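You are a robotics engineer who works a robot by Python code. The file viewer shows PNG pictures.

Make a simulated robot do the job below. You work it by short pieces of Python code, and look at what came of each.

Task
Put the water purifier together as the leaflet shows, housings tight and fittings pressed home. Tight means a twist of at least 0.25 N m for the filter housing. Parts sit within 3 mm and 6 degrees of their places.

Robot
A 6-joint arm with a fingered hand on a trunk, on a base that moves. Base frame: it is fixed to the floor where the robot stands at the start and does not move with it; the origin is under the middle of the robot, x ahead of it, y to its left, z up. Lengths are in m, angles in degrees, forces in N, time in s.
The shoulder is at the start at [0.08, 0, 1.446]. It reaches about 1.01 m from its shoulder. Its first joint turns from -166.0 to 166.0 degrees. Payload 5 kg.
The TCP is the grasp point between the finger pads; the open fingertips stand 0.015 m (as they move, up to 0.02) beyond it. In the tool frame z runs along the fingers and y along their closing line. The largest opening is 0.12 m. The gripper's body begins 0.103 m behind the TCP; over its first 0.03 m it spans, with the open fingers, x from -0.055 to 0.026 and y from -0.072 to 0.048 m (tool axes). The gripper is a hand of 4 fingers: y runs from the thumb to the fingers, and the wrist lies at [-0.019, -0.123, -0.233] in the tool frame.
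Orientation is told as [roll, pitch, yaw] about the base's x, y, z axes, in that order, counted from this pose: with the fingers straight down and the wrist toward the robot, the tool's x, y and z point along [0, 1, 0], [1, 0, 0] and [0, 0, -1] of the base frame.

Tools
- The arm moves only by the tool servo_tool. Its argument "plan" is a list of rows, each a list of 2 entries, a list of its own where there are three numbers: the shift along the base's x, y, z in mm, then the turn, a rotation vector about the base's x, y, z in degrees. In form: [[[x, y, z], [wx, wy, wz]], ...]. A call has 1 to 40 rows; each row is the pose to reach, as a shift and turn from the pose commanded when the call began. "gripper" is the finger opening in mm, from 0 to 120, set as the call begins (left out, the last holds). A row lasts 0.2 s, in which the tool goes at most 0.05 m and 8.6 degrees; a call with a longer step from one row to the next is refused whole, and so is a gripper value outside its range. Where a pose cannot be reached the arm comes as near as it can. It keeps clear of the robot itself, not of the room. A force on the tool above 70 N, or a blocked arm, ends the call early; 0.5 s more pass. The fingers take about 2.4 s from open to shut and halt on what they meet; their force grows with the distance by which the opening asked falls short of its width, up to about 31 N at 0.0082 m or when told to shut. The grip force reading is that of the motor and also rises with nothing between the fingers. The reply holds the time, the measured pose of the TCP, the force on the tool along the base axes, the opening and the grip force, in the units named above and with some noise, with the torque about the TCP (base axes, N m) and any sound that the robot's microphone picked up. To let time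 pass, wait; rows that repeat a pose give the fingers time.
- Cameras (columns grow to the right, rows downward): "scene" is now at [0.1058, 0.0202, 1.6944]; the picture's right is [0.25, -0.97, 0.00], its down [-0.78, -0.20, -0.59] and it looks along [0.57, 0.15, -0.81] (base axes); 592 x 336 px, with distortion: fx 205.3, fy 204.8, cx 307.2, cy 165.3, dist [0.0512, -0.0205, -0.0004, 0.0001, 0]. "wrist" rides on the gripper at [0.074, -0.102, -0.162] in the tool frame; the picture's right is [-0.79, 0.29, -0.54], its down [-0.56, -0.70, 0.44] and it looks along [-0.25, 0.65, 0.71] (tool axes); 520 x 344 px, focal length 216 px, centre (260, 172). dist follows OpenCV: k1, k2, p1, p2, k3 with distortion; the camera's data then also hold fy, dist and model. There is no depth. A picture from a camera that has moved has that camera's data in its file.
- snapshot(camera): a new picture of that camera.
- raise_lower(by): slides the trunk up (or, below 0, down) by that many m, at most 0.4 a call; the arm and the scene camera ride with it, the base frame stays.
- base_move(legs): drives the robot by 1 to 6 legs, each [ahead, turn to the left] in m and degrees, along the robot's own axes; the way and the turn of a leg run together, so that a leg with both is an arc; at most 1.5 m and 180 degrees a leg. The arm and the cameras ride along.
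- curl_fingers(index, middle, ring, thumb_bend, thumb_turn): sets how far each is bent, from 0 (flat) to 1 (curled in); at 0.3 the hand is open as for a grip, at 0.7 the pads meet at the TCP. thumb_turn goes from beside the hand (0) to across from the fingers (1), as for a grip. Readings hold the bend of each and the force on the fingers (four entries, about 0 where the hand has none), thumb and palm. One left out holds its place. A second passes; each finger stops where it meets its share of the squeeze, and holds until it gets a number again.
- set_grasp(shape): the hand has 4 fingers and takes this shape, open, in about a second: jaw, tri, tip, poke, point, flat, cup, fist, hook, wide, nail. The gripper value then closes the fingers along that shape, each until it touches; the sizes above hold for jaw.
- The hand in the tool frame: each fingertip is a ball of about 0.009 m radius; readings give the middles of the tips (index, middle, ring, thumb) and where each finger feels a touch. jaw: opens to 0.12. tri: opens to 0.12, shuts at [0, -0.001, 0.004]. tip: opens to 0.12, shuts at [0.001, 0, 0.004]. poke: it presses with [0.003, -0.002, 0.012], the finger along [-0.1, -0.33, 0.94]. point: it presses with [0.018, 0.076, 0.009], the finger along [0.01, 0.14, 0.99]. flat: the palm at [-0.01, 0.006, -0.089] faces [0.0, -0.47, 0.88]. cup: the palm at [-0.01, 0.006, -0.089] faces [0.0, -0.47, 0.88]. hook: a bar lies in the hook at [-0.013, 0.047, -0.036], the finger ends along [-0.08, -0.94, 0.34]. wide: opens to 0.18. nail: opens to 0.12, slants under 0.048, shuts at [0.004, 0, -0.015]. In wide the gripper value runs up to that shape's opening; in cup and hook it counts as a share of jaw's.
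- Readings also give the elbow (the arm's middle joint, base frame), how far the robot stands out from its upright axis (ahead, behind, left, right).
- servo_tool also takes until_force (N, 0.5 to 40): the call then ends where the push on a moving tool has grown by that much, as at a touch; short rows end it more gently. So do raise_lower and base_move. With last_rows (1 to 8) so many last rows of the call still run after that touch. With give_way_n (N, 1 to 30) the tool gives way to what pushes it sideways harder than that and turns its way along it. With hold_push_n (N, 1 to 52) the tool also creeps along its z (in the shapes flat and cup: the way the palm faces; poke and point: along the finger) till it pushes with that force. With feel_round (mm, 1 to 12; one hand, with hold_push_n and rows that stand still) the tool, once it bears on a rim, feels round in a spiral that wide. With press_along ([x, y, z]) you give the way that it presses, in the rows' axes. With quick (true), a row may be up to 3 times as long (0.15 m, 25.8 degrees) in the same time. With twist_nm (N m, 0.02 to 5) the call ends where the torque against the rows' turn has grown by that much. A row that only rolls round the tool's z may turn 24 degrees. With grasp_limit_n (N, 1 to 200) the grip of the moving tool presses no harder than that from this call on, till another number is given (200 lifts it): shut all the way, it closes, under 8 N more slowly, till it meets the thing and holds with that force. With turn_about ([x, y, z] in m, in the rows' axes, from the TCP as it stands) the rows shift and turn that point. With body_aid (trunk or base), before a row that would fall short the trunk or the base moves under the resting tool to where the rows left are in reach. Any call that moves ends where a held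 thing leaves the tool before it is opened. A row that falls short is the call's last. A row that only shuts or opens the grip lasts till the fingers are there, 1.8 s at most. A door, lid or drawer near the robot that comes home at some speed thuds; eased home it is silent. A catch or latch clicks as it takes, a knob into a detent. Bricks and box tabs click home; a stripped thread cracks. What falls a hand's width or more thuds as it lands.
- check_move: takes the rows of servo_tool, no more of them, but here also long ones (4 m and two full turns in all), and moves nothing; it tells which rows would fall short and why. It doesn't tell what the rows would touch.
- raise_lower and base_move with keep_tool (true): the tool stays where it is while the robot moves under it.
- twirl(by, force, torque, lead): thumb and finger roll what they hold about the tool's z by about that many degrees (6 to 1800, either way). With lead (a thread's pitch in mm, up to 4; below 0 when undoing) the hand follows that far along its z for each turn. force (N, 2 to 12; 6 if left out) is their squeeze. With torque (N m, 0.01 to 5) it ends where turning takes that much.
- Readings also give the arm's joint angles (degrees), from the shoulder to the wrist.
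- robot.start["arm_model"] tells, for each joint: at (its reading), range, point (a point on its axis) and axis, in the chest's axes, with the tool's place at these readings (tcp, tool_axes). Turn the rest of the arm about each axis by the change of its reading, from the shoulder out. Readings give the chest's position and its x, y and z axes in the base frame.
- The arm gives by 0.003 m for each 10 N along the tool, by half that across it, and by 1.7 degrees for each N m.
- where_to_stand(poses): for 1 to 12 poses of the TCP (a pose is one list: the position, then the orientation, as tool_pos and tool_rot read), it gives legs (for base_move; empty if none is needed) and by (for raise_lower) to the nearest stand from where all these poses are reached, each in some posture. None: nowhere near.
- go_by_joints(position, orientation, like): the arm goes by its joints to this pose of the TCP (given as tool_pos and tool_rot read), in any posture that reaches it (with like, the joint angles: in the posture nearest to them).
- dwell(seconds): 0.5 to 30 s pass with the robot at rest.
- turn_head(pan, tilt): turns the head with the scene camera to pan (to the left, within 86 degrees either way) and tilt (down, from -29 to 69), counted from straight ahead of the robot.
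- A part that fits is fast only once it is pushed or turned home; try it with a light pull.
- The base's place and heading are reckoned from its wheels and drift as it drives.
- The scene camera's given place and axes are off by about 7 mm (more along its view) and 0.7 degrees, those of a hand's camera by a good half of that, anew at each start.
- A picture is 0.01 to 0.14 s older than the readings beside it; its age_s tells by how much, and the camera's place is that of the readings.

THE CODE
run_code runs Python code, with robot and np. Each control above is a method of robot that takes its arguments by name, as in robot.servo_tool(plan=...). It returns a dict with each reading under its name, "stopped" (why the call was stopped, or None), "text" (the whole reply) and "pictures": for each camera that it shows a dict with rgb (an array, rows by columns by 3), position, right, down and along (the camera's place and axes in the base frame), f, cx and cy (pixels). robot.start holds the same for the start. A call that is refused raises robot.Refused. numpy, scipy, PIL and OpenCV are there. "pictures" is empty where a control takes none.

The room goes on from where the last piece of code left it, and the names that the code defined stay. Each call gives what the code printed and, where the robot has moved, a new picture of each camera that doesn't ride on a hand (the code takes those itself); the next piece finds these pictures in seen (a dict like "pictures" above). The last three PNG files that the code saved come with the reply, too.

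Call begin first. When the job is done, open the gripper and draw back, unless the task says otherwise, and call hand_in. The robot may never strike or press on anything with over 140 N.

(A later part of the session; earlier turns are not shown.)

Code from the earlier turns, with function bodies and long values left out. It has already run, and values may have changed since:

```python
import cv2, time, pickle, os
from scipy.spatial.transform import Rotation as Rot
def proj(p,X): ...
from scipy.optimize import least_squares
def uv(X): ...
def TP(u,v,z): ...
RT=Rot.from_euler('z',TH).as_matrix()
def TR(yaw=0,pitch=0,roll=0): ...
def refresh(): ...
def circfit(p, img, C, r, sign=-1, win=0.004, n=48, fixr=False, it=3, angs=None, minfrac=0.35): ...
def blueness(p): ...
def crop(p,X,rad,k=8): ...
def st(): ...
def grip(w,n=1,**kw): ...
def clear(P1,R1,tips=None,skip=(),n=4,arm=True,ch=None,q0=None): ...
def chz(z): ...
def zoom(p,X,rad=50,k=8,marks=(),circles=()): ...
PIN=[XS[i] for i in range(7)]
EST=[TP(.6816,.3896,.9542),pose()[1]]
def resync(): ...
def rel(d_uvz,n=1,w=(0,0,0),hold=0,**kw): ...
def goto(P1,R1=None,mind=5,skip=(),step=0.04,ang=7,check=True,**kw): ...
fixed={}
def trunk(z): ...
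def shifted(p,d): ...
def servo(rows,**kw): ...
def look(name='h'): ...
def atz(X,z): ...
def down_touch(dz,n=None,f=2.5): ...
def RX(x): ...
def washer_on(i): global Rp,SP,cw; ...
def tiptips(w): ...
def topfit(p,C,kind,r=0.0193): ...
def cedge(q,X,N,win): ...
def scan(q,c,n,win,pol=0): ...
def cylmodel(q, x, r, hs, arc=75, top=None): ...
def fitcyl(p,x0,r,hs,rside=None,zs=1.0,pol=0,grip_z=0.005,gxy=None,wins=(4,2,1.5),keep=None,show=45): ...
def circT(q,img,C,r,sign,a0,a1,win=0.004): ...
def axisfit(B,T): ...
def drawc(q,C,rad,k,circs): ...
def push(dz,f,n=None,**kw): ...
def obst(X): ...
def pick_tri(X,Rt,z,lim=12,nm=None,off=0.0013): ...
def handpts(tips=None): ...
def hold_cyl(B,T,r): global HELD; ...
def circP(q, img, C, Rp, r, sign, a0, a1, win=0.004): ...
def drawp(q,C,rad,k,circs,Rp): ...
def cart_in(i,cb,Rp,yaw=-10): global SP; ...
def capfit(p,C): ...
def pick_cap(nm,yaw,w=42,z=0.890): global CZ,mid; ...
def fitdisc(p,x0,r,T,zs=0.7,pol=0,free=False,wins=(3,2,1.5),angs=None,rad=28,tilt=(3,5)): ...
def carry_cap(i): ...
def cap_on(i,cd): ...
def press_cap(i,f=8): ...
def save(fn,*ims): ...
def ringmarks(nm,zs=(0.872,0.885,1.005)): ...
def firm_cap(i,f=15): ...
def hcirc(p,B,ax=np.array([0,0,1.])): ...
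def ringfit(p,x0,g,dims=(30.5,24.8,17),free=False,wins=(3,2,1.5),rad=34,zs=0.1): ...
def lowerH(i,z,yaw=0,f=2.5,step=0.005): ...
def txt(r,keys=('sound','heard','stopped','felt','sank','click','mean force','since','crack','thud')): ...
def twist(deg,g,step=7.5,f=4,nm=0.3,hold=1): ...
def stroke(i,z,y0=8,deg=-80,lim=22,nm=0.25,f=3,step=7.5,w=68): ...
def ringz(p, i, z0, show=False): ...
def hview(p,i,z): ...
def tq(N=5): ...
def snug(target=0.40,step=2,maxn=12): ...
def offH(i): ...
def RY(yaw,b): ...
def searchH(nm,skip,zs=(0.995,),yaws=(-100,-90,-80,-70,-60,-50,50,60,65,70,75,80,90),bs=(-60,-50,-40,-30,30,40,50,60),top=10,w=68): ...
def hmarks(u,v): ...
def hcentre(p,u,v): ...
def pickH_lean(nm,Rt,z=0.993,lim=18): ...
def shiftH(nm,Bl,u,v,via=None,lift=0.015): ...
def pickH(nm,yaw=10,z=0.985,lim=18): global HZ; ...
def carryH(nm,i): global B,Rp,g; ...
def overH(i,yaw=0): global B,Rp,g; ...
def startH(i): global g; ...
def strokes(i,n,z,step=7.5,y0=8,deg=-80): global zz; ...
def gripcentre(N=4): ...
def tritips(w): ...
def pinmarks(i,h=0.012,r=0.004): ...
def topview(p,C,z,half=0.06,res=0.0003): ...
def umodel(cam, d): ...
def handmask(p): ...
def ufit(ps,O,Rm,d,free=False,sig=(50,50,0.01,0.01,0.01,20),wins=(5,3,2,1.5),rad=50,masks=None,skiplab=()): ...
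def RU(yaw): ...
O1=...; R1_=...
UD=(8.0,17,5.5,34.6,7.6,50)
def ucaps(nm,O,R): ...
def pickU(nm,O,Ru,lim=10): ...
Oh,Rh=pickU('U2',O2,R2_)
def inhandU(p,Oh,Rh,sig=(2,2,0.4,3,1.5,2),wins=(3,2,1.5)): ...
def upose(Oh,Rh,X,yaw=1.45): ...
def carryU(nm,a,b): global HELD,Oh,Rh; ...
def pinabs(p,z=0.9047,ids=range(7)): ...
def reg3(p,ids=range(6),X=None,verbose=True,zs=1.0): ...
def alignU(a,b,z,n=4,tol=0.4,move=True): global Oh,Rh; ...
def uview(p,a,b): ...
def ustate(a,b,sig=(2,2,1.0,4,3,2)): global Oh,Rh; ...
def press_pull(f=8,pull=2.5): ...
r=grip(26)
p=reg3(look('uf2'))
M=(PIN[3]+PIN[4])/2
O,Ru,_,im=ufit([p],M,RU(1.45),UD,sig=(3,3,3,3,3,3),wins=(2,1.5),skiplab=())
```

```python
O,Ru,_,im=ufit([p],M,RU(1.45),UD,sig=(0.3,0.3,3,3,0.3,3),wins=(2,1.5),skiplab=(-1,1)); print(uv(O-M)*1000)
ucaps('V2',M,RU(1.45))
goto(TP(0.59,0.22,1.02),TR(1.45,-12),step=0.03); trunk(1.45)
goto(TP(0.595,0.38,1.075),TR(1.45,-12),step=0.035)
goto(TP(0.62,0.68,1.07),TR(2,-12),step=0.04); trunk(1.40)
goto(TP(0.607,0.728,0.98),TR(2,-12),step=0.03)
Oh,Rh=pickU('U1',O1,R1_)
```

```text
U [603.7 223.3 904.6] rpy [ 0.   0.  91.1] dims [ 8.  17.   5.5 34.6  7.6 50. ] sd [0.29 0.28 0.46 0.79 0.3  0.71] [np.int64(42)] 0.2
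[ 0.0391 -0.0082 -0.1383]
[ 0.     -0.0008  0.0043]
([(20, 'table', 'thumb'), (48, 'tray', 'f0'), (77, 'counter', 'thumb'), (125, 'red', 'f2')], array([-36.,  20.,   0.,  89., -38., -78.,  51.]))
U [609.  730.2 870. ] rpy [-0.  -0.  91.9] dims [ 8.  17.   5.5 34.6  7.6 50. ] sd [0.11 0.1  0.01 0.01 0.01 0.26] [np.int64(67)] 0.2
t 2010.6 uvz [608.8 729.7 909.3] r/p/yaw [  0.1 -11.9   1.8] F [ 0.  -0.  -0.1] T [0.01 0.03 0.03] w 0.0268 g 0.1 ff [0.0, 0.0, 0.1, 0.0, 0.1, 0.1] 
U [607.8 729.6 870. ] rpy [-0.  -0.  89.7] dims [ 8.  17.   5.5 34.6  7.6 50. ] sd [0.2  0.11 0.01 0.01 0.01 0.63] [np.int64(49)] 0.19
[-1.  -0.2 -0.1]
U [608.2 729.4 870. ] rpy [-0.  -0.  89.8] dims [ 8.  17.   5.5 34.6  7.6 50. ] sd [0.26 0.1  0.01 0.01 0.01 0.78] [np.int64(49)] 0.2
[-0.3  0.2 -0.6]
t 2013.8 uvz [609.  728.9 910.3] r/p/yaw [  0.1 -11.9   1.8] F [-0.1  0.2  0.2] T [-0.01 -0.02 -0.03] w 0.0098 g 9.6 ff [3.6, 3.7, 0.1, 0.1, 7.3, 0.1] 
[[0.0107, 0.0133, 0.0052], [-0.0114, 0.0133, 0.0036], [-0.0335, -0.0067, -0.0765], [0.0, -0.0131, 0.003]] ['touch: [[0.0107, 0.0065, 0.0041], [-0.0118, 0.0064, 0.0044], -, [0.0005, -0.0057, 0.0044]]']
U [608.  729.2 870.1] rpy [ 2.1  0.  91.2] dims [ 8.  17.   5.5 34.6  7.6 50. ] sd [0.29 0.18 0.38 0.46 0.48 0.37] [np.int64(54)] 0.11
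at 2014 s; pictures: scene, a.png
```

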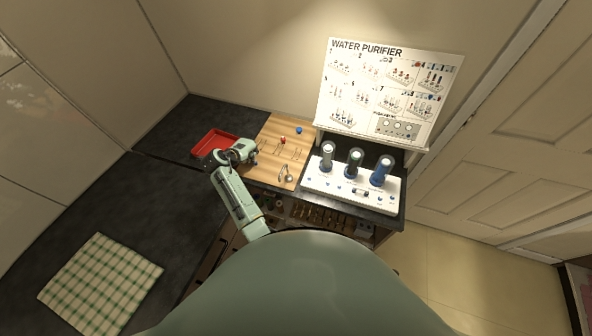

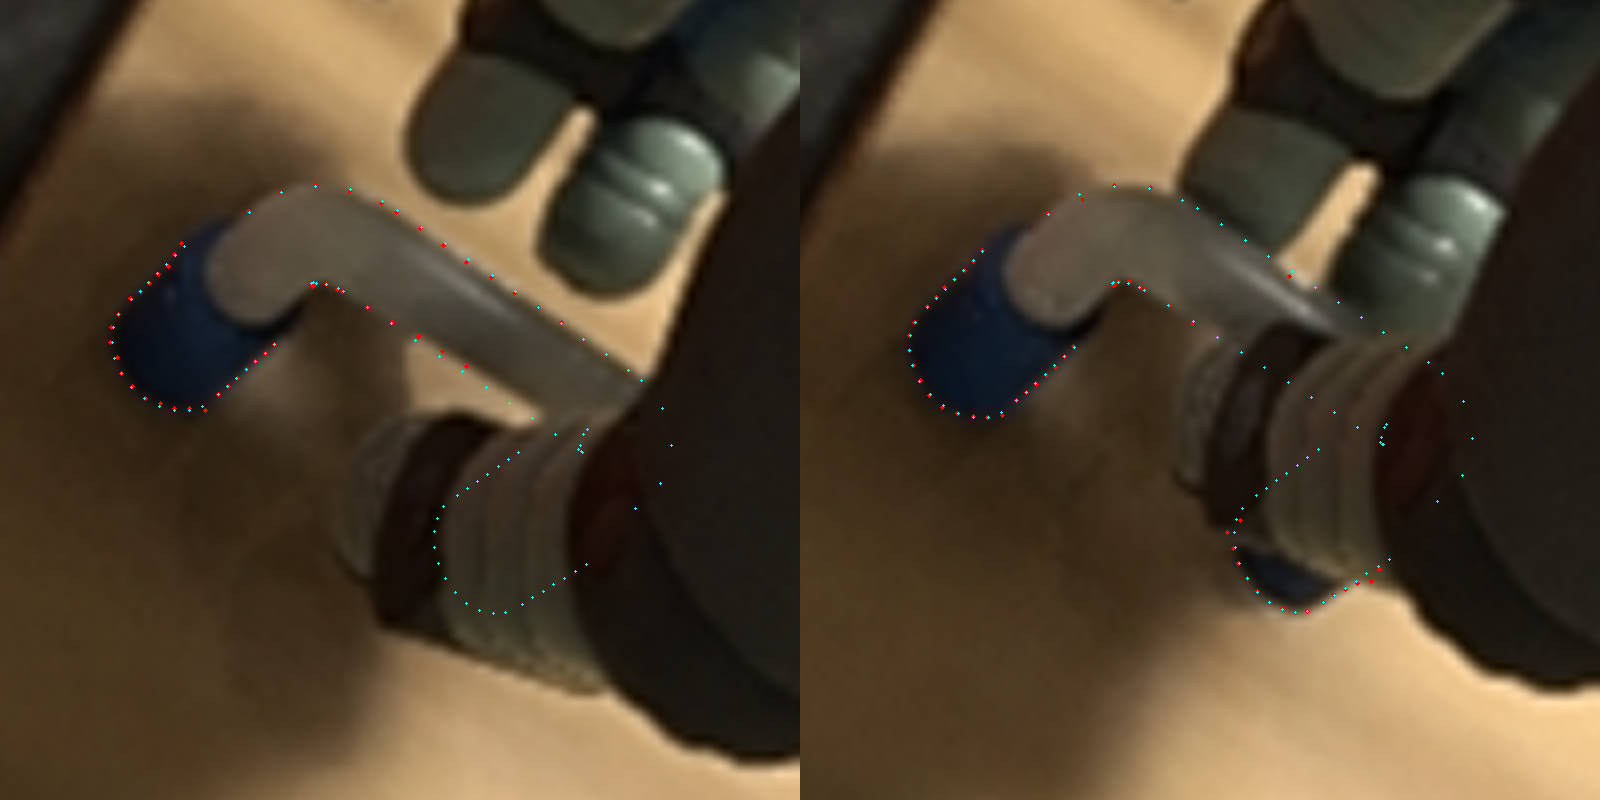

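```python
carryU('U1',1,2)
p=alignU(1,2,0.9215); st()
save('b.png',uview(p,1,2))
```

```text
t 2015.4 uvz [609.3 730.  933.9] r/p/yaw [  0.  -11.9   1.8] F [ 0.3 -0.3 -0.3] T [-0.03  0.01 -0.02] w 0.0106 g 10.2 ff [4.3, 3.8, 0.0, 0.0, 8.1, 0.0] 
U [608.1 729.4 894.5] rpy [ 3.3 -0.1 91.2] dims [ 8.  17.   5.5 34.6  7.6 50. ] sd [0.29 0.17 0.38 0.4  0.46 0.32] [np.int64(54)] 0.1
  in hand [-0.1 -9.  38.8] bar centre [-0.1  0.   5.4] x [1.   0.01 0.  ] z [-0.002  0.263 -0.965]
U [597.6 334.6 944.3] rpy [-3.4 -0.9 92.9] dims [ 8.  17.   5.5 34.6  7.6 50. ] sd [0.31 0.18 0.36 0.4  0.41 0.33] [np.int64(52)] 0.1
  in hand [ 0.2 -7.1 39.4] bar centre [-0.4  0.   5.5] x [ 1.    -0.007 -0.02 ] z [-0.018  0.206 -0.978]
  reg [0, 4] [ 1.  -1.5 -0.5] res 0.42
U [599.8 335.7 922.1] rpy [ 0.3 -0.1 91. ] dims [ 8.  17.   5.5 34.6  7.6 50. ] sd [0.24 0.16 0.29 0.42 0.42 0.34] [np.int64(51)] 0.09
  in hand [ 0.6 -7.4 39.3] bar centre [-0.2 -0.   5.5] x [ 1.     0.001 -0.021] z [-0.021  0.213 -0.977]
 off [-0.92  2.11  0.63] [ 0.1 -0.  -0.3]
  reg [0, 1, 2, 3] [ 0.5 -0.4 -0.1] res 0.29
U [601.1 332.7 921.7] rpy [ 0.2 -0.2 91. ] dims [ 8.  17.   5.5 34.6  7.6 50. ] sd [0.24 0.16 0.28 0.45 0.4  0.33] [np.int64(51)] 0.1
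  in hand [ 0.6 -7.4 39.3] bar centre [-0.2 -0.   5.5] x [ 1.     0.001 -0.023] z [-0.022  0.213 -0.977]
 off [ 0.35 -0.83  0.15] [ 0.2 -0.1 -0.4]
  reg [0, 1, 5] [ 1.1 -0.6  0.4] res 0.32
U [601.1 332.9 921.8] rpy [-0.7  1.4 90. ] dims [ 8.  17.   5.5 34.6  7.6 50. ] sd [0.27 0.18 0.34 0.44 0.45 0.34] [np.int64(51)] 0.12
  in hand [-0.2 -6.8 39.3] bar centre [ 0.  -0.   5.4] x [1.    0.011 0.009] z [ 0.007  0.197 -0.98 ]
 off [-0.02 -0.13  0.21] [-0.3  0.7 -0.9]
  reg [0, 1, 3] [ 1.  -0.4 -0.2] res 0.31
U [601.2 332.8 922.1] rpy [-1.2  1.4 90.2] dims [ 8.  17.   5.5 34.6  7.6 50. ] sd [0.28 0.17 0.32 0.44 0.46 0.34] [np.int64(51)] 0.1
  in hand [-0.3 -6.6 39.3] bar centre [-0.1 -0.1  5.3] x [1.    0.017 0.01 ] z [ 0.006  0.188 -0.982]
 off [ 0.13 -0.37  0.52] [-0.7  1.  -0.8]
t 2033.4 uvz [601.4 333.4 962.4] r/p/yaw [ -1.1 -12.    1.5] F [-0.2 -0.1  0. ] T [-0.01 -0.01 -0.01] w 0.0106 g 10.6 ff [3.8, 3.8, 0.0, 0.0, 7.8, 0.0]
at 2033 s; pictures: scene, a.png, b.png
```

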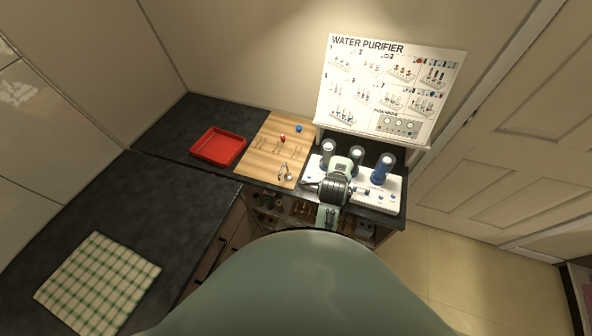

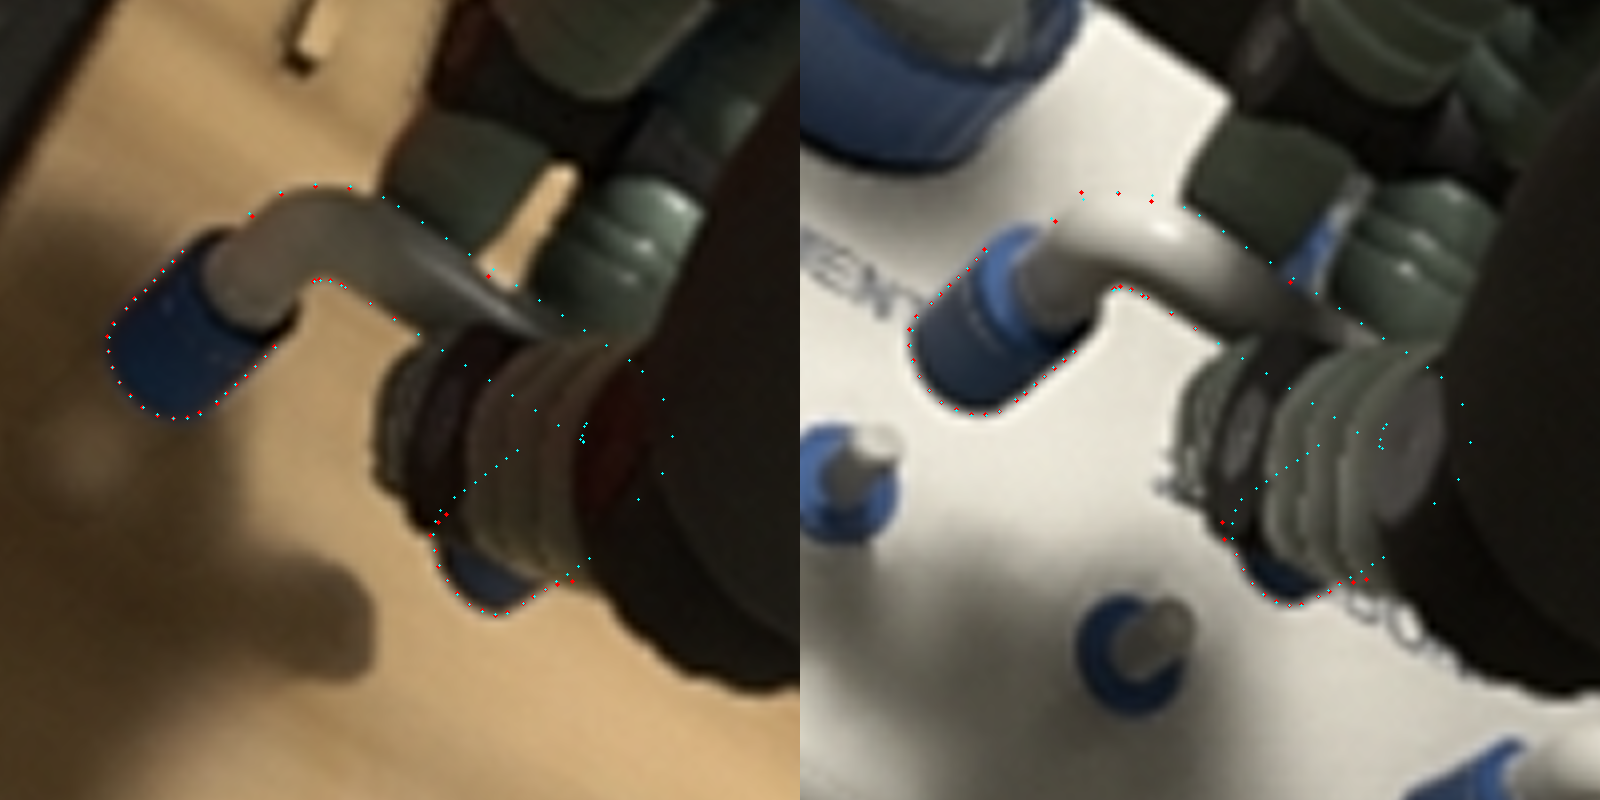

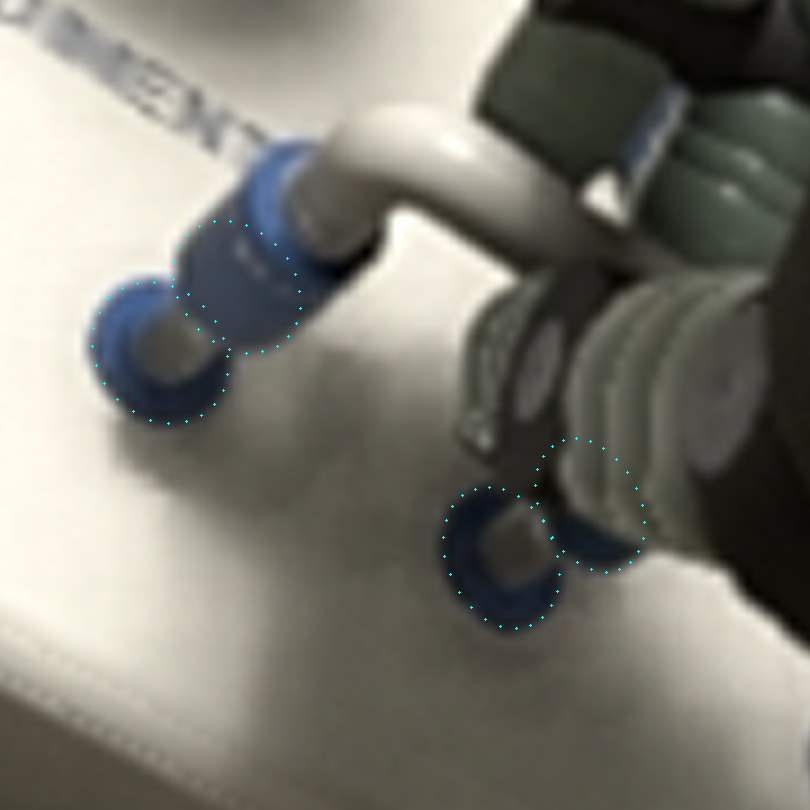

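```python
r=down_touch(21,14,f=3); txt(r)
p=ustate(1,2); save('a.png',uview(p,1,2))
```

```text
t 2037.1 uvz [602.1 332.5 946.5] r/p/yaw [ -1.1 -12.    1.5] F [-1.1 -0.1  1. ] T [0.05 0.   0.01] w 0.0093 g 9.6 ff [3.5, 3.3, 0.0, 0.0, 8.3, 0.1] 
['touch: [[0.0108, 0.006, 0.0041], [-0.011, 0.0058, 0.0045], -, [0.0006, -0.0047, 0.0041]]']
["stopped in row 13: the force on the tool changed by as much as was asked; the commanded pose now lies on the row's line, as far along as the tool got"]
  reg [0, 1, 3] [ 1.1 -1.1 -0.4] res 0.29
U [597.8 334.4 905.8] rpy [ 7.2 -1.8 92.5] dims [ 8.  17.   5.5 34.6  7.6 50. ] sd [0.58 0.39 0.86 0.44 0.66 0.4 ] [np.int64(54)] 0.14
  in hand [  1.9 -10.9  38.9] bar centre [0.3 0.5 6.3] x [ 0.999 -0.01  -0.053] z [-0.047  0.33  -0.943]
 feet vs ports [array([-3.5,  1. ,  1.9]), array([-2.6,  1.1,  0.3])]
at 2037 s; pictures: scene, a.png
```

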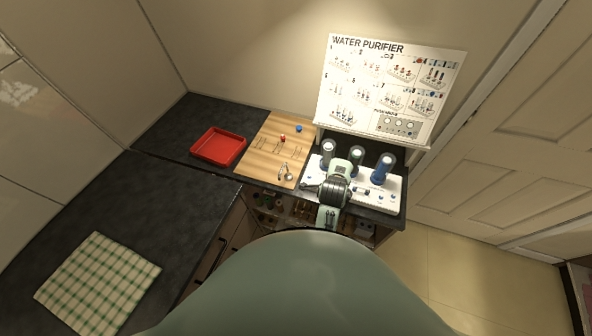

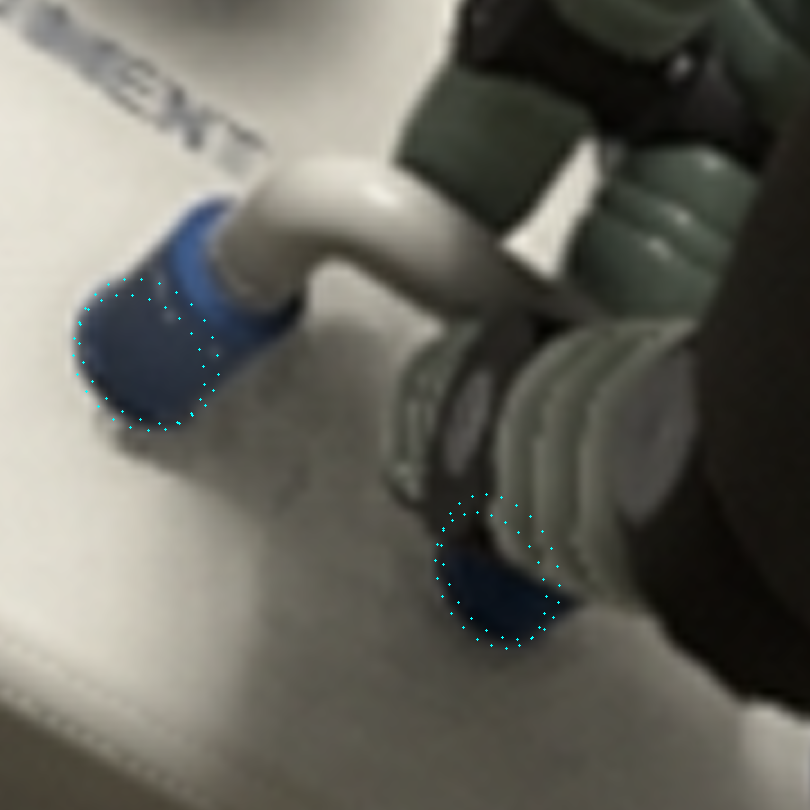

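```python
r=servo([[[0,0,0],[0,0,0]]]*10,hold_push_n=8,press_along=[0,0,-1]); txt(r); refresh(); st()
p=reg3(look()); save('a.png',uview(p,1,2))
```

```text
['mean force: [-2.56, 2.74, 6.74]', 'heard: snap']
t 2039.8 uvz [601.2 333.1 944.3] r/p/yaw [ -1.  -12.2   1.5] F [-3.7  2.1  7.8] T [-0.02 -0.01  0.02] w 0.0093 g 10.2 ff [3.7, 4.1, 0.0, 0.1, 9.9, 0.1] 
  reg [0, 5] [ 1.9 -0.6 -0.6] res 0.69
at 2040 s; pictures: scene, a.png
```

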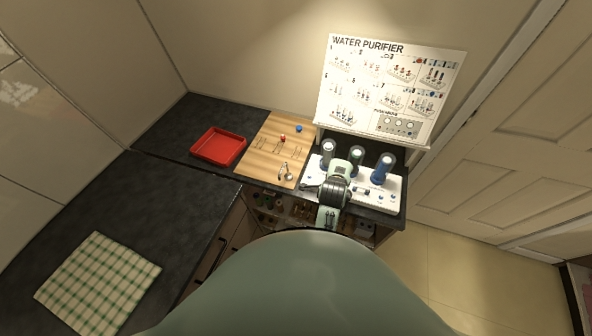

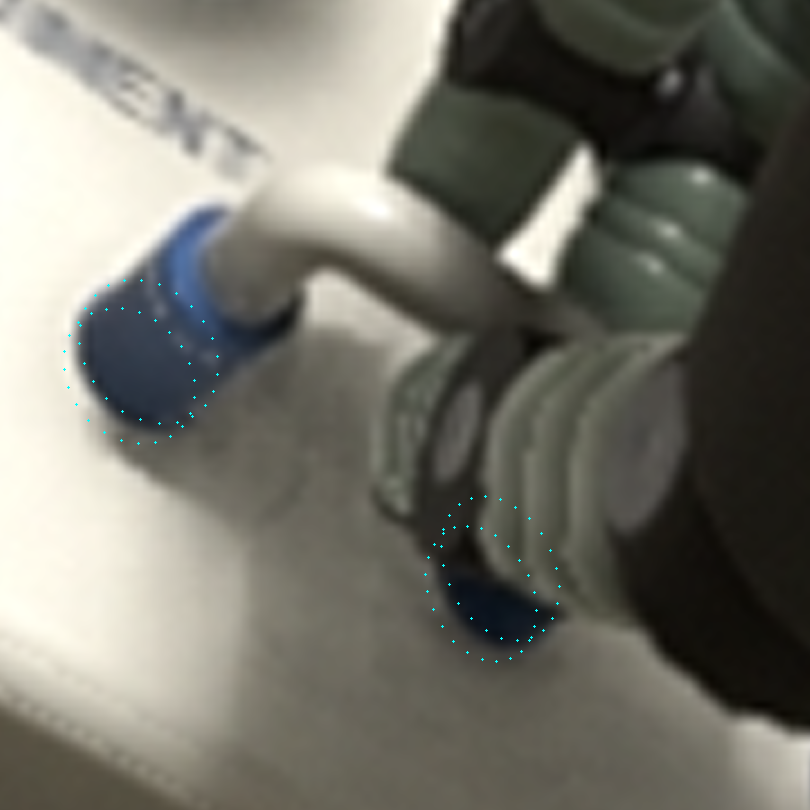

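```python
press_pull(f=6)
r=grip(26); txt(r); resync(); HELD=[]
rel((-4,0,35),4,hold=1); refresh()
M=(PIN[1]+PIN[2])/2; ucaps('V1',M,RU(1.45))
goto(TP(0.585,0.30,1.0),TR(1.45,-12),step=0.02); p=reg3(look('uf1'),ids=(0,5))
O,Ru,_,im=ufit([p],M,RU(1.45),UD,sig=(0.5,0.5,3,3,0.3,3),wins=(2,1.5),skiplab=(-1,1)); print(uv(O-M)*1000)
save('a.png',im[0],cv2.resize(p['rgb'],None,fx=2,fy=2,interpolation=cv2.INTER_CUBIC))
```

```text
['mean force: [-2.52, 3.02, 6.31]']
t 2042.0 uvz [601.3 333.2 944.4] r/p/yaw [ -1.  -12.1   1.5] F [-3.2  1.6  6. ] T [ 0.03  0.01 -0.01] w 0.0097 g 10.1 ff [4.1, 3.8, 0.0, 0.0, 9.8, 0.0] 
t 2043.5 uvz [600.6 333.5 945.4] r/p/yaw [ -1.1 -11.9   1.5] F [-3.7  1.8  1. ] T [ 0.03  0.01 -0.02] w 0.0095 g 10.1 ff [3.4, 3.0, 0.1, 0.0, 9.4, 0.0] 
["stopped in row 6: the force on the tool changed by as much as was asked; the commanded pose now lies on the row's line, as far along as the tool got"]
t 2045.8 uvz [600.7 333.6 945.8] r/p/yaw [ -1.1 -11.9   1.5] F [-3.4  1.2 -0.2] T [ 0.02 -0.01  0.  ] w 0.0089 g 9.9 ff [3.0, 3.2, 0.0, 0.0, 9.7, 0.0] 
['mean force: [-3.04, 2.95, 2.26]']
t 2047.7 uvz [600.8 333.5 945.4] r/p/yaw [ -1.1 -12.    1.5] F [-3.8  1.5  1.9] T [ 0.05 -0.01  0.01] w 0.0098 g 10.7 ff [3.3, 3.5, 0.0, 0.1, 10.0, 0.0] 
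['mean force: [-0.35, 0.26, 0.07]']
  reg [0, 5] [ 0.9 -0.6 -0.2] res 0.33
U [600.9 333.4 905. ] rpy [ 0.   0.3 92. ] dims [ 8.  17.   5.5 34.6  7.6 50. ] sd [0.46 0.44 0.61 1.05 0.29 0.79] [np.int64(42)] 0.29
[ 0.0996 -0.0344  0.3121]
at 2054 s; pictures: scene, a.png
```

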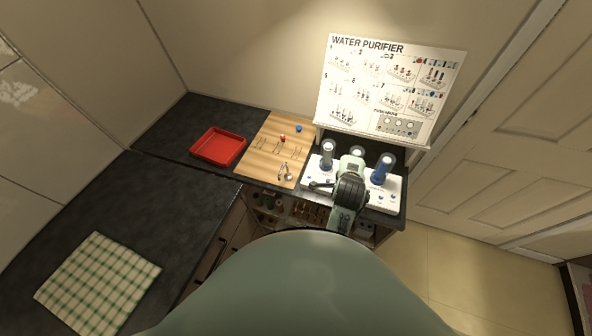

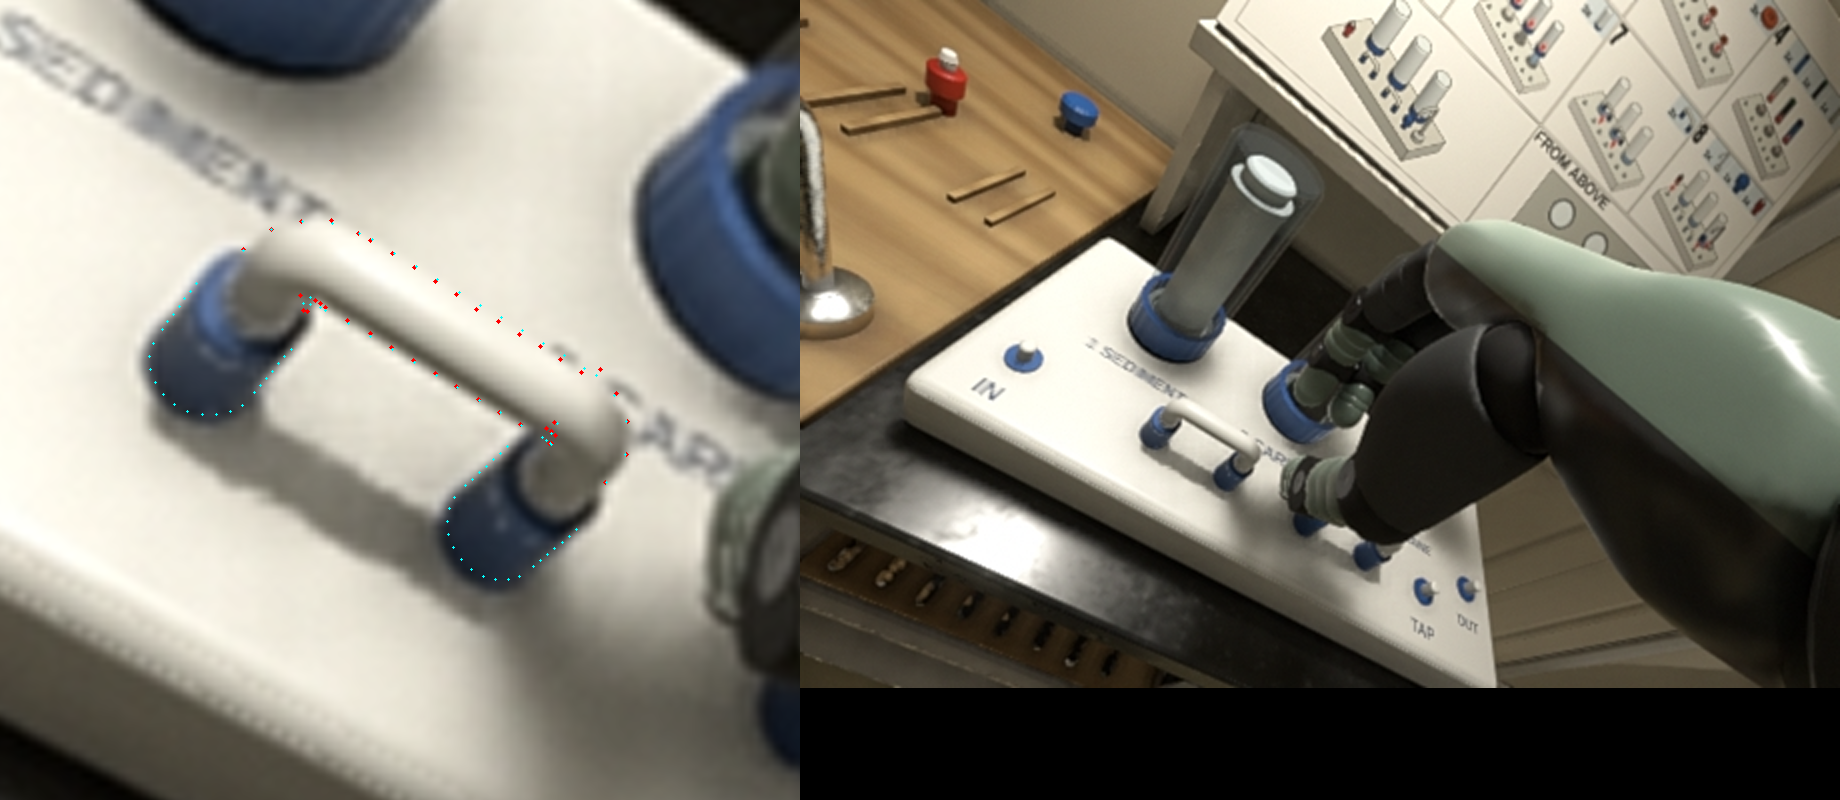

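```python
for nm,i,z,w in (('red',0,0.937,36),('plug',5,0.932,42)):
    for yaw in (-50,-40,-30,-20,-10,0,10,20,30,40,50):
        print(nm,yaw,clear(atz(PIN[i],z),TR(yaw),tritips(w),skip=['manifold'],n=3,ch=chz(1.40)))
for nm,u,v,z,w in (('red',.772,.6376,0.903,36),('plug',.86,.587,0.898,42)):
    for yaw in (-30,-15,0,15,30):
        print(nm,yaw,clear(TP(u,v,z),TR(yaw),tritips(w),skip=[nm],n=3,ch=chz(1.33)))
```

```text
red -50 ([(7, 'k1', 'f0'), (29, 'V1', 'f2'), (29, 'V1a', 'f2')], array([ -14.,   12.,    0.,  113.,  -41., -113.,   63.]))
red -40 ([(7, 'k1', 'f0'), (29, 'V1', 'f2'), (29, 'V1a', 'f2')], array([ -13.,    9.,    0.,  116.,  -37., -108.,   55.]))
red -30 ([(9, 'k1', 'f1'), (31, 'V1', 'f2'), (31, 'V1a', 'f2')], array([ -12.,    7.,    0.,  119.,  -33., -104.,   47.]))
red -20 ([(7, 'k1', 'f1'), (34, 'c1', 'f1'), (35, 'V1a', 'f2')], array([ -9.,   5.,   0., 122., -27., -99.,  38.]))
red -10 ([(7, 'k1', 'f1'), (34, 'c1', 'f1'), (37, 'V1a', 'f2')], array([ -6.,   3.,   0., 124., -21., -95.,  28.]))
red 0 ([(1, 'k1', 'f2'), (34, 'c1', 'f1'), (38, 'V1a', 'f2')], array([ -3.,   2.,   0., 125., -13., -92.,  18.]))
red 10 ([(-3, 'k1', 'f2'), (36, 'c1', 'f1'), (39, 'V1a', 'f2')], array([  0.,   2.,   0., 125.,  -5., -91.,   7.]))
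red 20 ([(-3, 'k1', 'f2'), (39, 'c1', 'f1'), (42, 'V1a', 'f2')], array([  4.,   2.,   0., 125.,   3., -90.,  -4.]))
red 30 ([(-3, 'k1', 'palm'), (42, 'c1', 'f1'), (46, 'V1a', 'f2')], array([  7.,   3.,   0., 124.,  11., -91., -14.]))
red 40 ([(-1, 'k1', 'palm'), (47, 'V1a', 'thumb'), (47, 'c1', 'f1')], array([ 10.,   5.,   0., 122.,  18., -94., -24.]))
red 50 ([(3, 'k1', 'palm'), (42, 'V1a', 'thumb'), (42, 'tapV', 'f0')], array([ 12.,   7.,   0., 119.,  24., -97., -34.]))
plug -50 ([(17, 'V2b', 'thumb'), (19, 'k3', 'palm'), (21, 'V2', 'thumb')], array([ 29.,   4.,   0., 122., -23., -96.,  32.]))
plug -40 ([(15, 'k3', 'palm'), (23, 'V2b', 'thumb'), (27, 'V2', 'thumb')], array([ 32.,   3.,   0., 124., -16., -92.,  22.]))
plug -30 ([(10, 'k3', 'f0'), (24, 'c3', 'f0'), (29, 'V2b', 'thumb')], array([ 35.,   2.,   0., 124.,  -8., -90.,  11.]))
plug -20 ([(3, 'k3', 'f0'), (21, 'c3', 'f0'), (34, 'V2b', 'thumb')], array([ 39.,   2.,   0., 124.,  -0., -89.,   0.]))
plug -10 ([(-2, 'k3', 'f0'), (19, 'c3', 'f0'), (39, 'V2b', 'thumb')], array([ 42.,   3.,   0., 123.,   8., -90., -10.]))
plug 0 ([(-5, 'k3', 'f0'), (19, 'c3', 'f0'), (37, 'V2b', 'f0')], array([ 45.,   4.,   0., 122.,  15., -92., -21.]))
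plug 10 ([(-5, 'k3', 'f0'), (20, 'c3', 'f0'), (32, 'V2b', 'f0')], array([ 48.,   6.,   0., 119.,  22., -95., -31.]))
plug 20 ([(-3, 'k3', 'f1'), (21, 'c3', 'f1'), (26, 'V2b', 'f0')], array([ 50.,   8.,   0., 116.,  28., -98., -40.]))
plug 30 ([(-5, 'k3', 'f1'), (19, 'c3', 'f1'), (20, 'V2b', 'f0')], array([  51.,   11.,    0.,  113.,   33., -102.,  -48.]))
plug 40 ([(-5, 'k3', 'f1'), (15, 'V2b', 'f0'), (19, 'c3', 'f1')], array([  52.,   14.,    0.,  109.,   37., -106.,  -57.]))
plug 50 ([(-9, 'k3', 'f2'), (10, 'V2b', 'f0'), (16, 'V2', 'f0')], array([  52.,   16.,    0.,  105.,   40., -111.,  -65.]))
red -30 ([(16, 'table', 'f1'), (44, 'tapE', 'fore'), (44, 'tapH', 'fore')], array([-19.,  43.,   0.,  66., -34., -93.,  61.]))
red -15 ([(16, 'table', 'f1'), (34, 'tapE', 'fore'), (34, 'tapH', 'fore')], array([-17.,  39.,   0.,  74., -28., -88.,  46.]))
red 0 ([(16, 'table', 'f1'), (28, 'tapE', 'fore'), (28, 'tapH', 'fore')], array([-14.,  37.,   0.,  79., -20., -84.,  30.]))
red 15 ([(16, 'table', 'f1'), (30, 'tapE', 'fore'), (30, 'tapH', 'fore')], array([-11.,  35.,   0.,  81., -10., -80.,  14.]))
red 30 ([(16, 'table', 'f1'), (39, 'tapE', 'fore'), (39, 'tapH', 'fore')], array([ -8.,  36.,   0.,  81.,   1., -79.,  -2.]))
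plug -30 ([(11, 'table', 'f1'), (37, 'leg', 'palm'), (40, 'red', 'thumb')], array([-11.,  52.,   0.,  48., -32., -81.,  60.]))
plug -15 ([(11, 'table', 'f1'), (40, 'leg', 'palm'), (42, 'red', 'thumb')], array([ -9.,  47.,   0.,  58., -25., -77.,  43.]))
plug 0 ([(11, 'table', 'f1'), (36, 'leaflet', 'palm'), (45, 'leg', 'palm')], array([ -6.,  45.,   0.,  63., -16., -74.,  26.]))
plug 15 ([(8, 'leaflet', 'wrist'), (11, 'table', 'f1'), (35, 'leg', 'palm')], array([ -4.,  44.,   0.,  64.,  -5., -71.,   8.]))
plug 30 ([(-9, 'leaflet', 'wrist'), (11, 'table', 'f1'), (21, 'leg', 'wrist')], array([ -1.,  45.,   0.,  62.,   6., -71., -10.]))
at 2054 s; pictures: none, as the robot has not moved
```

```python
goto(TP(0.59,0.33,1.02),TR(1.45,-12),step=0.03); trunk(1.45)
goto(TP(0.595,0.42,1.08),TR(0,-8),step=0.035)
goto(TP(0.66,0.60,1.08),TR(-10),step=0.04); 
goto(TP(0.77,0.62,1.0),TR(-10),step=0.04); trunk(1.38); grip(44)
goto(TP(0.785,0.60,0.965),TR(15),step=0.03); pa=look('ra')
goto(TP(0.84,0.60,0.96),TR(-25),step=0.03); pb=look('rb')
def rmarks(u,v,prof): return [(TP(u,v,0.870+z/1000),r/1000) for r,z0,z1 in prof for z in (z0,z1)]
REDP=[(6.5,0,15),(12.5,15,33),(5,33,44)]; PLUGP=[(7.5,0,16),(15.5,16,29)]
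ims=[]
for q in (pa,pb,fixed['ha1']):
    ims.append(np.vstack([zoom(q,TP(.772,.6376,.892),40,6.5,[],rmarks(.772,.6376,REDP)),zoom(q,TP(.86,.587,.885),40,6.5,[],rmarks(.86,.587,PLUGP))]))
save('a.png',*ims)
```

```text
at 2070 s; pictures: scene, a.png
```

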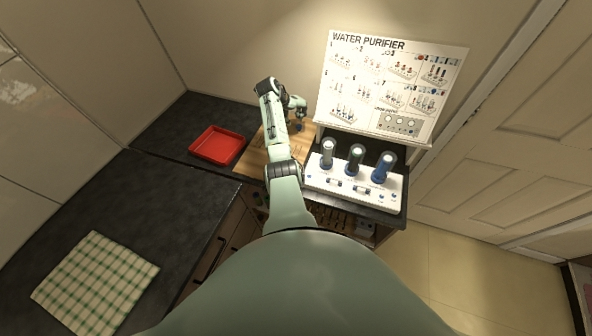

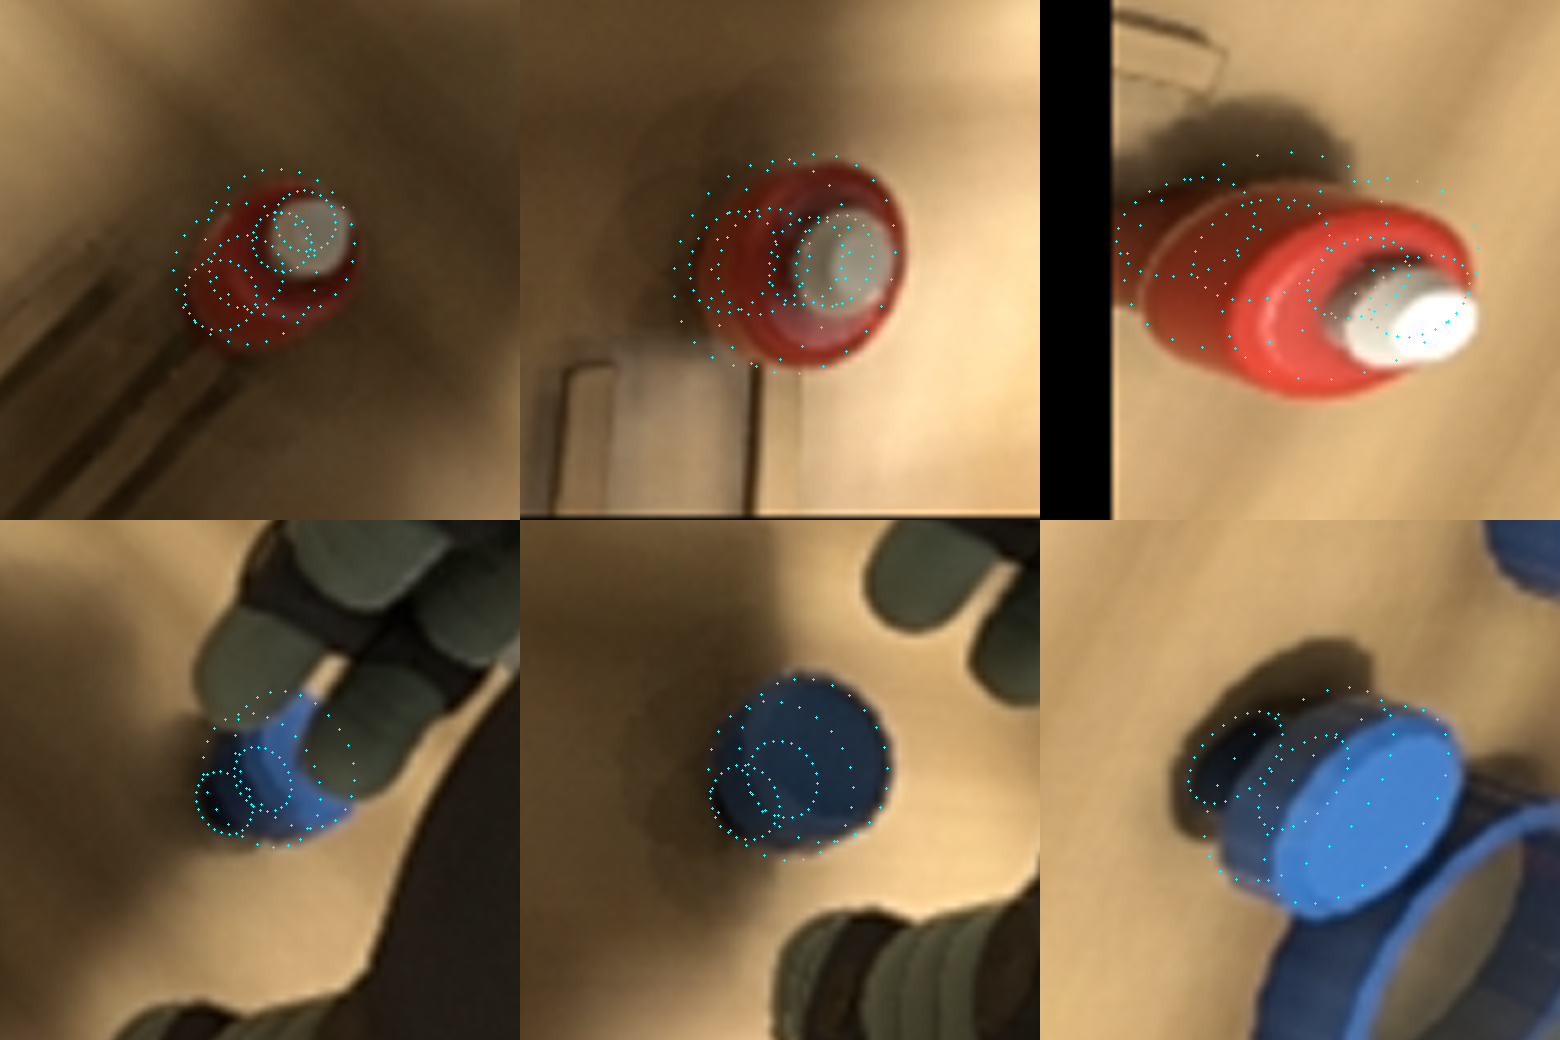

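```python
def rvmodel(cam,prof,sel=None):
    # outline points of stacked cylinders; part frame, mm. returns points, tangents, index of the cylinder
    Pn=[];Tn=[];Lb=[]; a0=np.arctan2(cam[1],cam[0]); D=np.hypot(cam[0],cam[1]); ez=np.array([0,0,1.])
    for k,(r,z0,z1) in enumerate(prof):
        b=np.arccos(min(r/D,0.99))
        for sg in (-1,1):
            o=np.array([np.cos(a0+sg*b),np.sin(a0+sg*b),0])
            for h in np.linspace(0.15,0.85,5): Pn.append(r*o+ez*(z0+(z1-z0)*h)); Tn.append(ez); Lb.append(k)
        for a in np.linspace(-b,b,15)*0.93:
            o=np.array([np.cos(a0+a),np.sin(a0+a),0]); Pn.append(r*o+ez*z0); Tn.append(np.cross(ez,o)); Lb.append(k)
        for a in np.linspace(-(np.pi-b),np.pi-b,15)*0.93:
            o=-np.array([np.cos(a0+a),np.sin(a0+a),0]); Pn.append(r*o+ez*z1); Tn.append(np.cross(ez,o)); Lb.append(k)
    return np.array(Pn),np.array(Tn),np.array(Lb)
def rvvis(cam,prof,Pn,Lb,marg=0.5):
    ok=np.ones(len(Pn),bool)
    for k,(r,z0,z1) in enumerate(prof):
        for z in np.linspace(z0,z1,12):
            t=(z-cam[2])/(Pn[:,2]-cam[2]); X=cam+(Pn-cam)*t[:,None]
            ok&=~((np.hypot(X[:,0],X[:,1])<r+marg)&(Lb!=k))
    return ok
def rvfit(ps,O,Rm,mk,d,dsig=None,sig=(20,20,0.01,0.01,0.01),wins=(4,3,2,1.5),rad=36,vs=0.8,skiplab=(),size=260):
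    nd=len(d); nv=len(ps); x=np.r_[np.zeros(5),d,np.zeros(3*nv)].astype(float); x0=x.copy(); dsig=np.array(dsig if dsig is not None else [0.002]*nd)
    if nv==1: vs=0.002
    def pose_(x): return O+RT@x[:3]/1000, Rot.from_rotvec(RT@np.radians([x[3],x[4],0])).as_matrix()@Rm
    def pts(x,j,vis=False):
        p=ps[j]; o,R=pose_(x); o=o+x[5+nd+3*j:8+nd+3*j]/1000; cam=R.T@(p['position']-o)*1000; prof=mk(x[5:5+nd]); Pn,Tn,Lb=rvmodel(cam,prof)
        return o+Pn@R.T/1000,Tn@R.T,(rvvis(cam,prof,Pn,Lb)&~np.isin(Lb,skiplab) if vis else None)
    masks=[handmask(p) for p in ps]
    for win in wins:
        obs=[]
        for j,(p,m) in enumerate(zip(ps,masks)):
            X,T,vis=pts(x,j,True); c=proj(p,X); t=proj(p,X+T*1e-4)-c; n=np.c_[t[:,1],-t[:,0]]; n/=np.linalg.norm(n,axis=1)[:,None]
            ok,Q=scan(p,c,n,win,0); ij=np.clip(Q.round().astype(int),0,[519,343]); ok&=(m[ij[:,1],ij[:,0]]==0)&vis&(Q[:,0]>2)&(Q[:,0]<517)&(Q[:,1]>2)&(Q[:,1]<341)
            obs.append((ok,Q,n,vis))
        f=lambda x:np.r_[np.concatenate([((proj(ps[j],pts(x,j)[0])-Q)*n).sum(1)[ok]/0.3 for j,(ok,Q,n,_) in enumerate(obs)]),x[:5]/sig,(x[5:5+nd]-x0[5:5+nd])/dsig,x[5+nd:]/vs]
        o=least_squares(f,x,loss='soft_l1'); x=o.x
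    Oo,Ro=pose_(x); ne=sum(ok.sum() for ok,_,_,_ in obs)
    print('rv',(uv(Oo)*1000).round(1),'lean',np.degrees(uv(Ro[:,2])[:2]).round(1),'dims',x[5:5+nd].round(1),'sd',np.sqrt(np.diag(np.linalg.pinv(o.jac.T@o.jac)))[:5].round(2),[int(ok.sum()) for ok,_,_,_ in obs],round(np.median(np.abs(o.fun[:ne]))*.3,2))
    ims=[]
    for j,(p,(ok,Q,n,vis)) in enumerate(zip(ps,obs)):
        C=Oo+Ro[:,2]*0.018; k=size/rad; im=crop(p,C,rad,k).copy(); q0=proj(p,C)[0]
        for c in Q[ok]: cv2.circle(im,tuple(((c-q0+rad)*k).round().astype(int)),2,(0,255,0),-1)
        for c in proj(p,pts(x,j)[0])[vis]: cv2.circle(im,tuple(((c-q0+rad)*k).round().astype(int)),1,(0,255,255),-1)
        ims.append(im)
    return Oo,Ro,x[5:5+nd],ims
mkR=lambda d:[(d[0],0,d[1]),(d[2],d[1],d[3]),(d[4],d[3],d[5])]
mkP=lambda d:[(d[0],0,d[1]),(d[2],d[1],d[3])]
OR,_,dR_,ims=rvfit([fixed[n] for n in ('ra','rb','hb2','uf1','pn1','hg')],TP(.772,.636,.870),RT,mkR,(7,16,12,34,5.5,46),dsig=(1,3,1,3,1,3),vs=1.0)
save('a.png',np.hstack(ims[:3])); 
OP,_,dP_,ims2=rvfit([fixed[n] for n in ('rb','ha1','ha2','hb2','uf1','pn1')],TP(.86,.587,.870),RT,mkP,(7.5,16,15,29),dsig=(1,3,1,3),vs=1.0)
save('a.png',np.vstack([np.hstack(ims[:3]),np.hstack(ims[3:])])); save('b.png',np.vstack([np.hstack(ims2[:3]),np.hstack(ims2[3:])]))
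```

```text
rv [772.4 635.5 870. ] lean [-0.  0.] dims [ 7.8 17.4 11.5 33.4  4.4 47.3] sd [0.79 0.63 0.01 0.01 0.01] [41, 38, 59, 72, 72, 68] 0.19
rv [860.8 586.6 870. ] lean [-0. -0.] dims [ 7.6 18.3 15.7 31. ] sd [0.74 0.55 0.01 0.01 0.01] [44, 52, 52, 52, 56, 56] 0.15
at 2070 s; pictures: a.png, b.png
```

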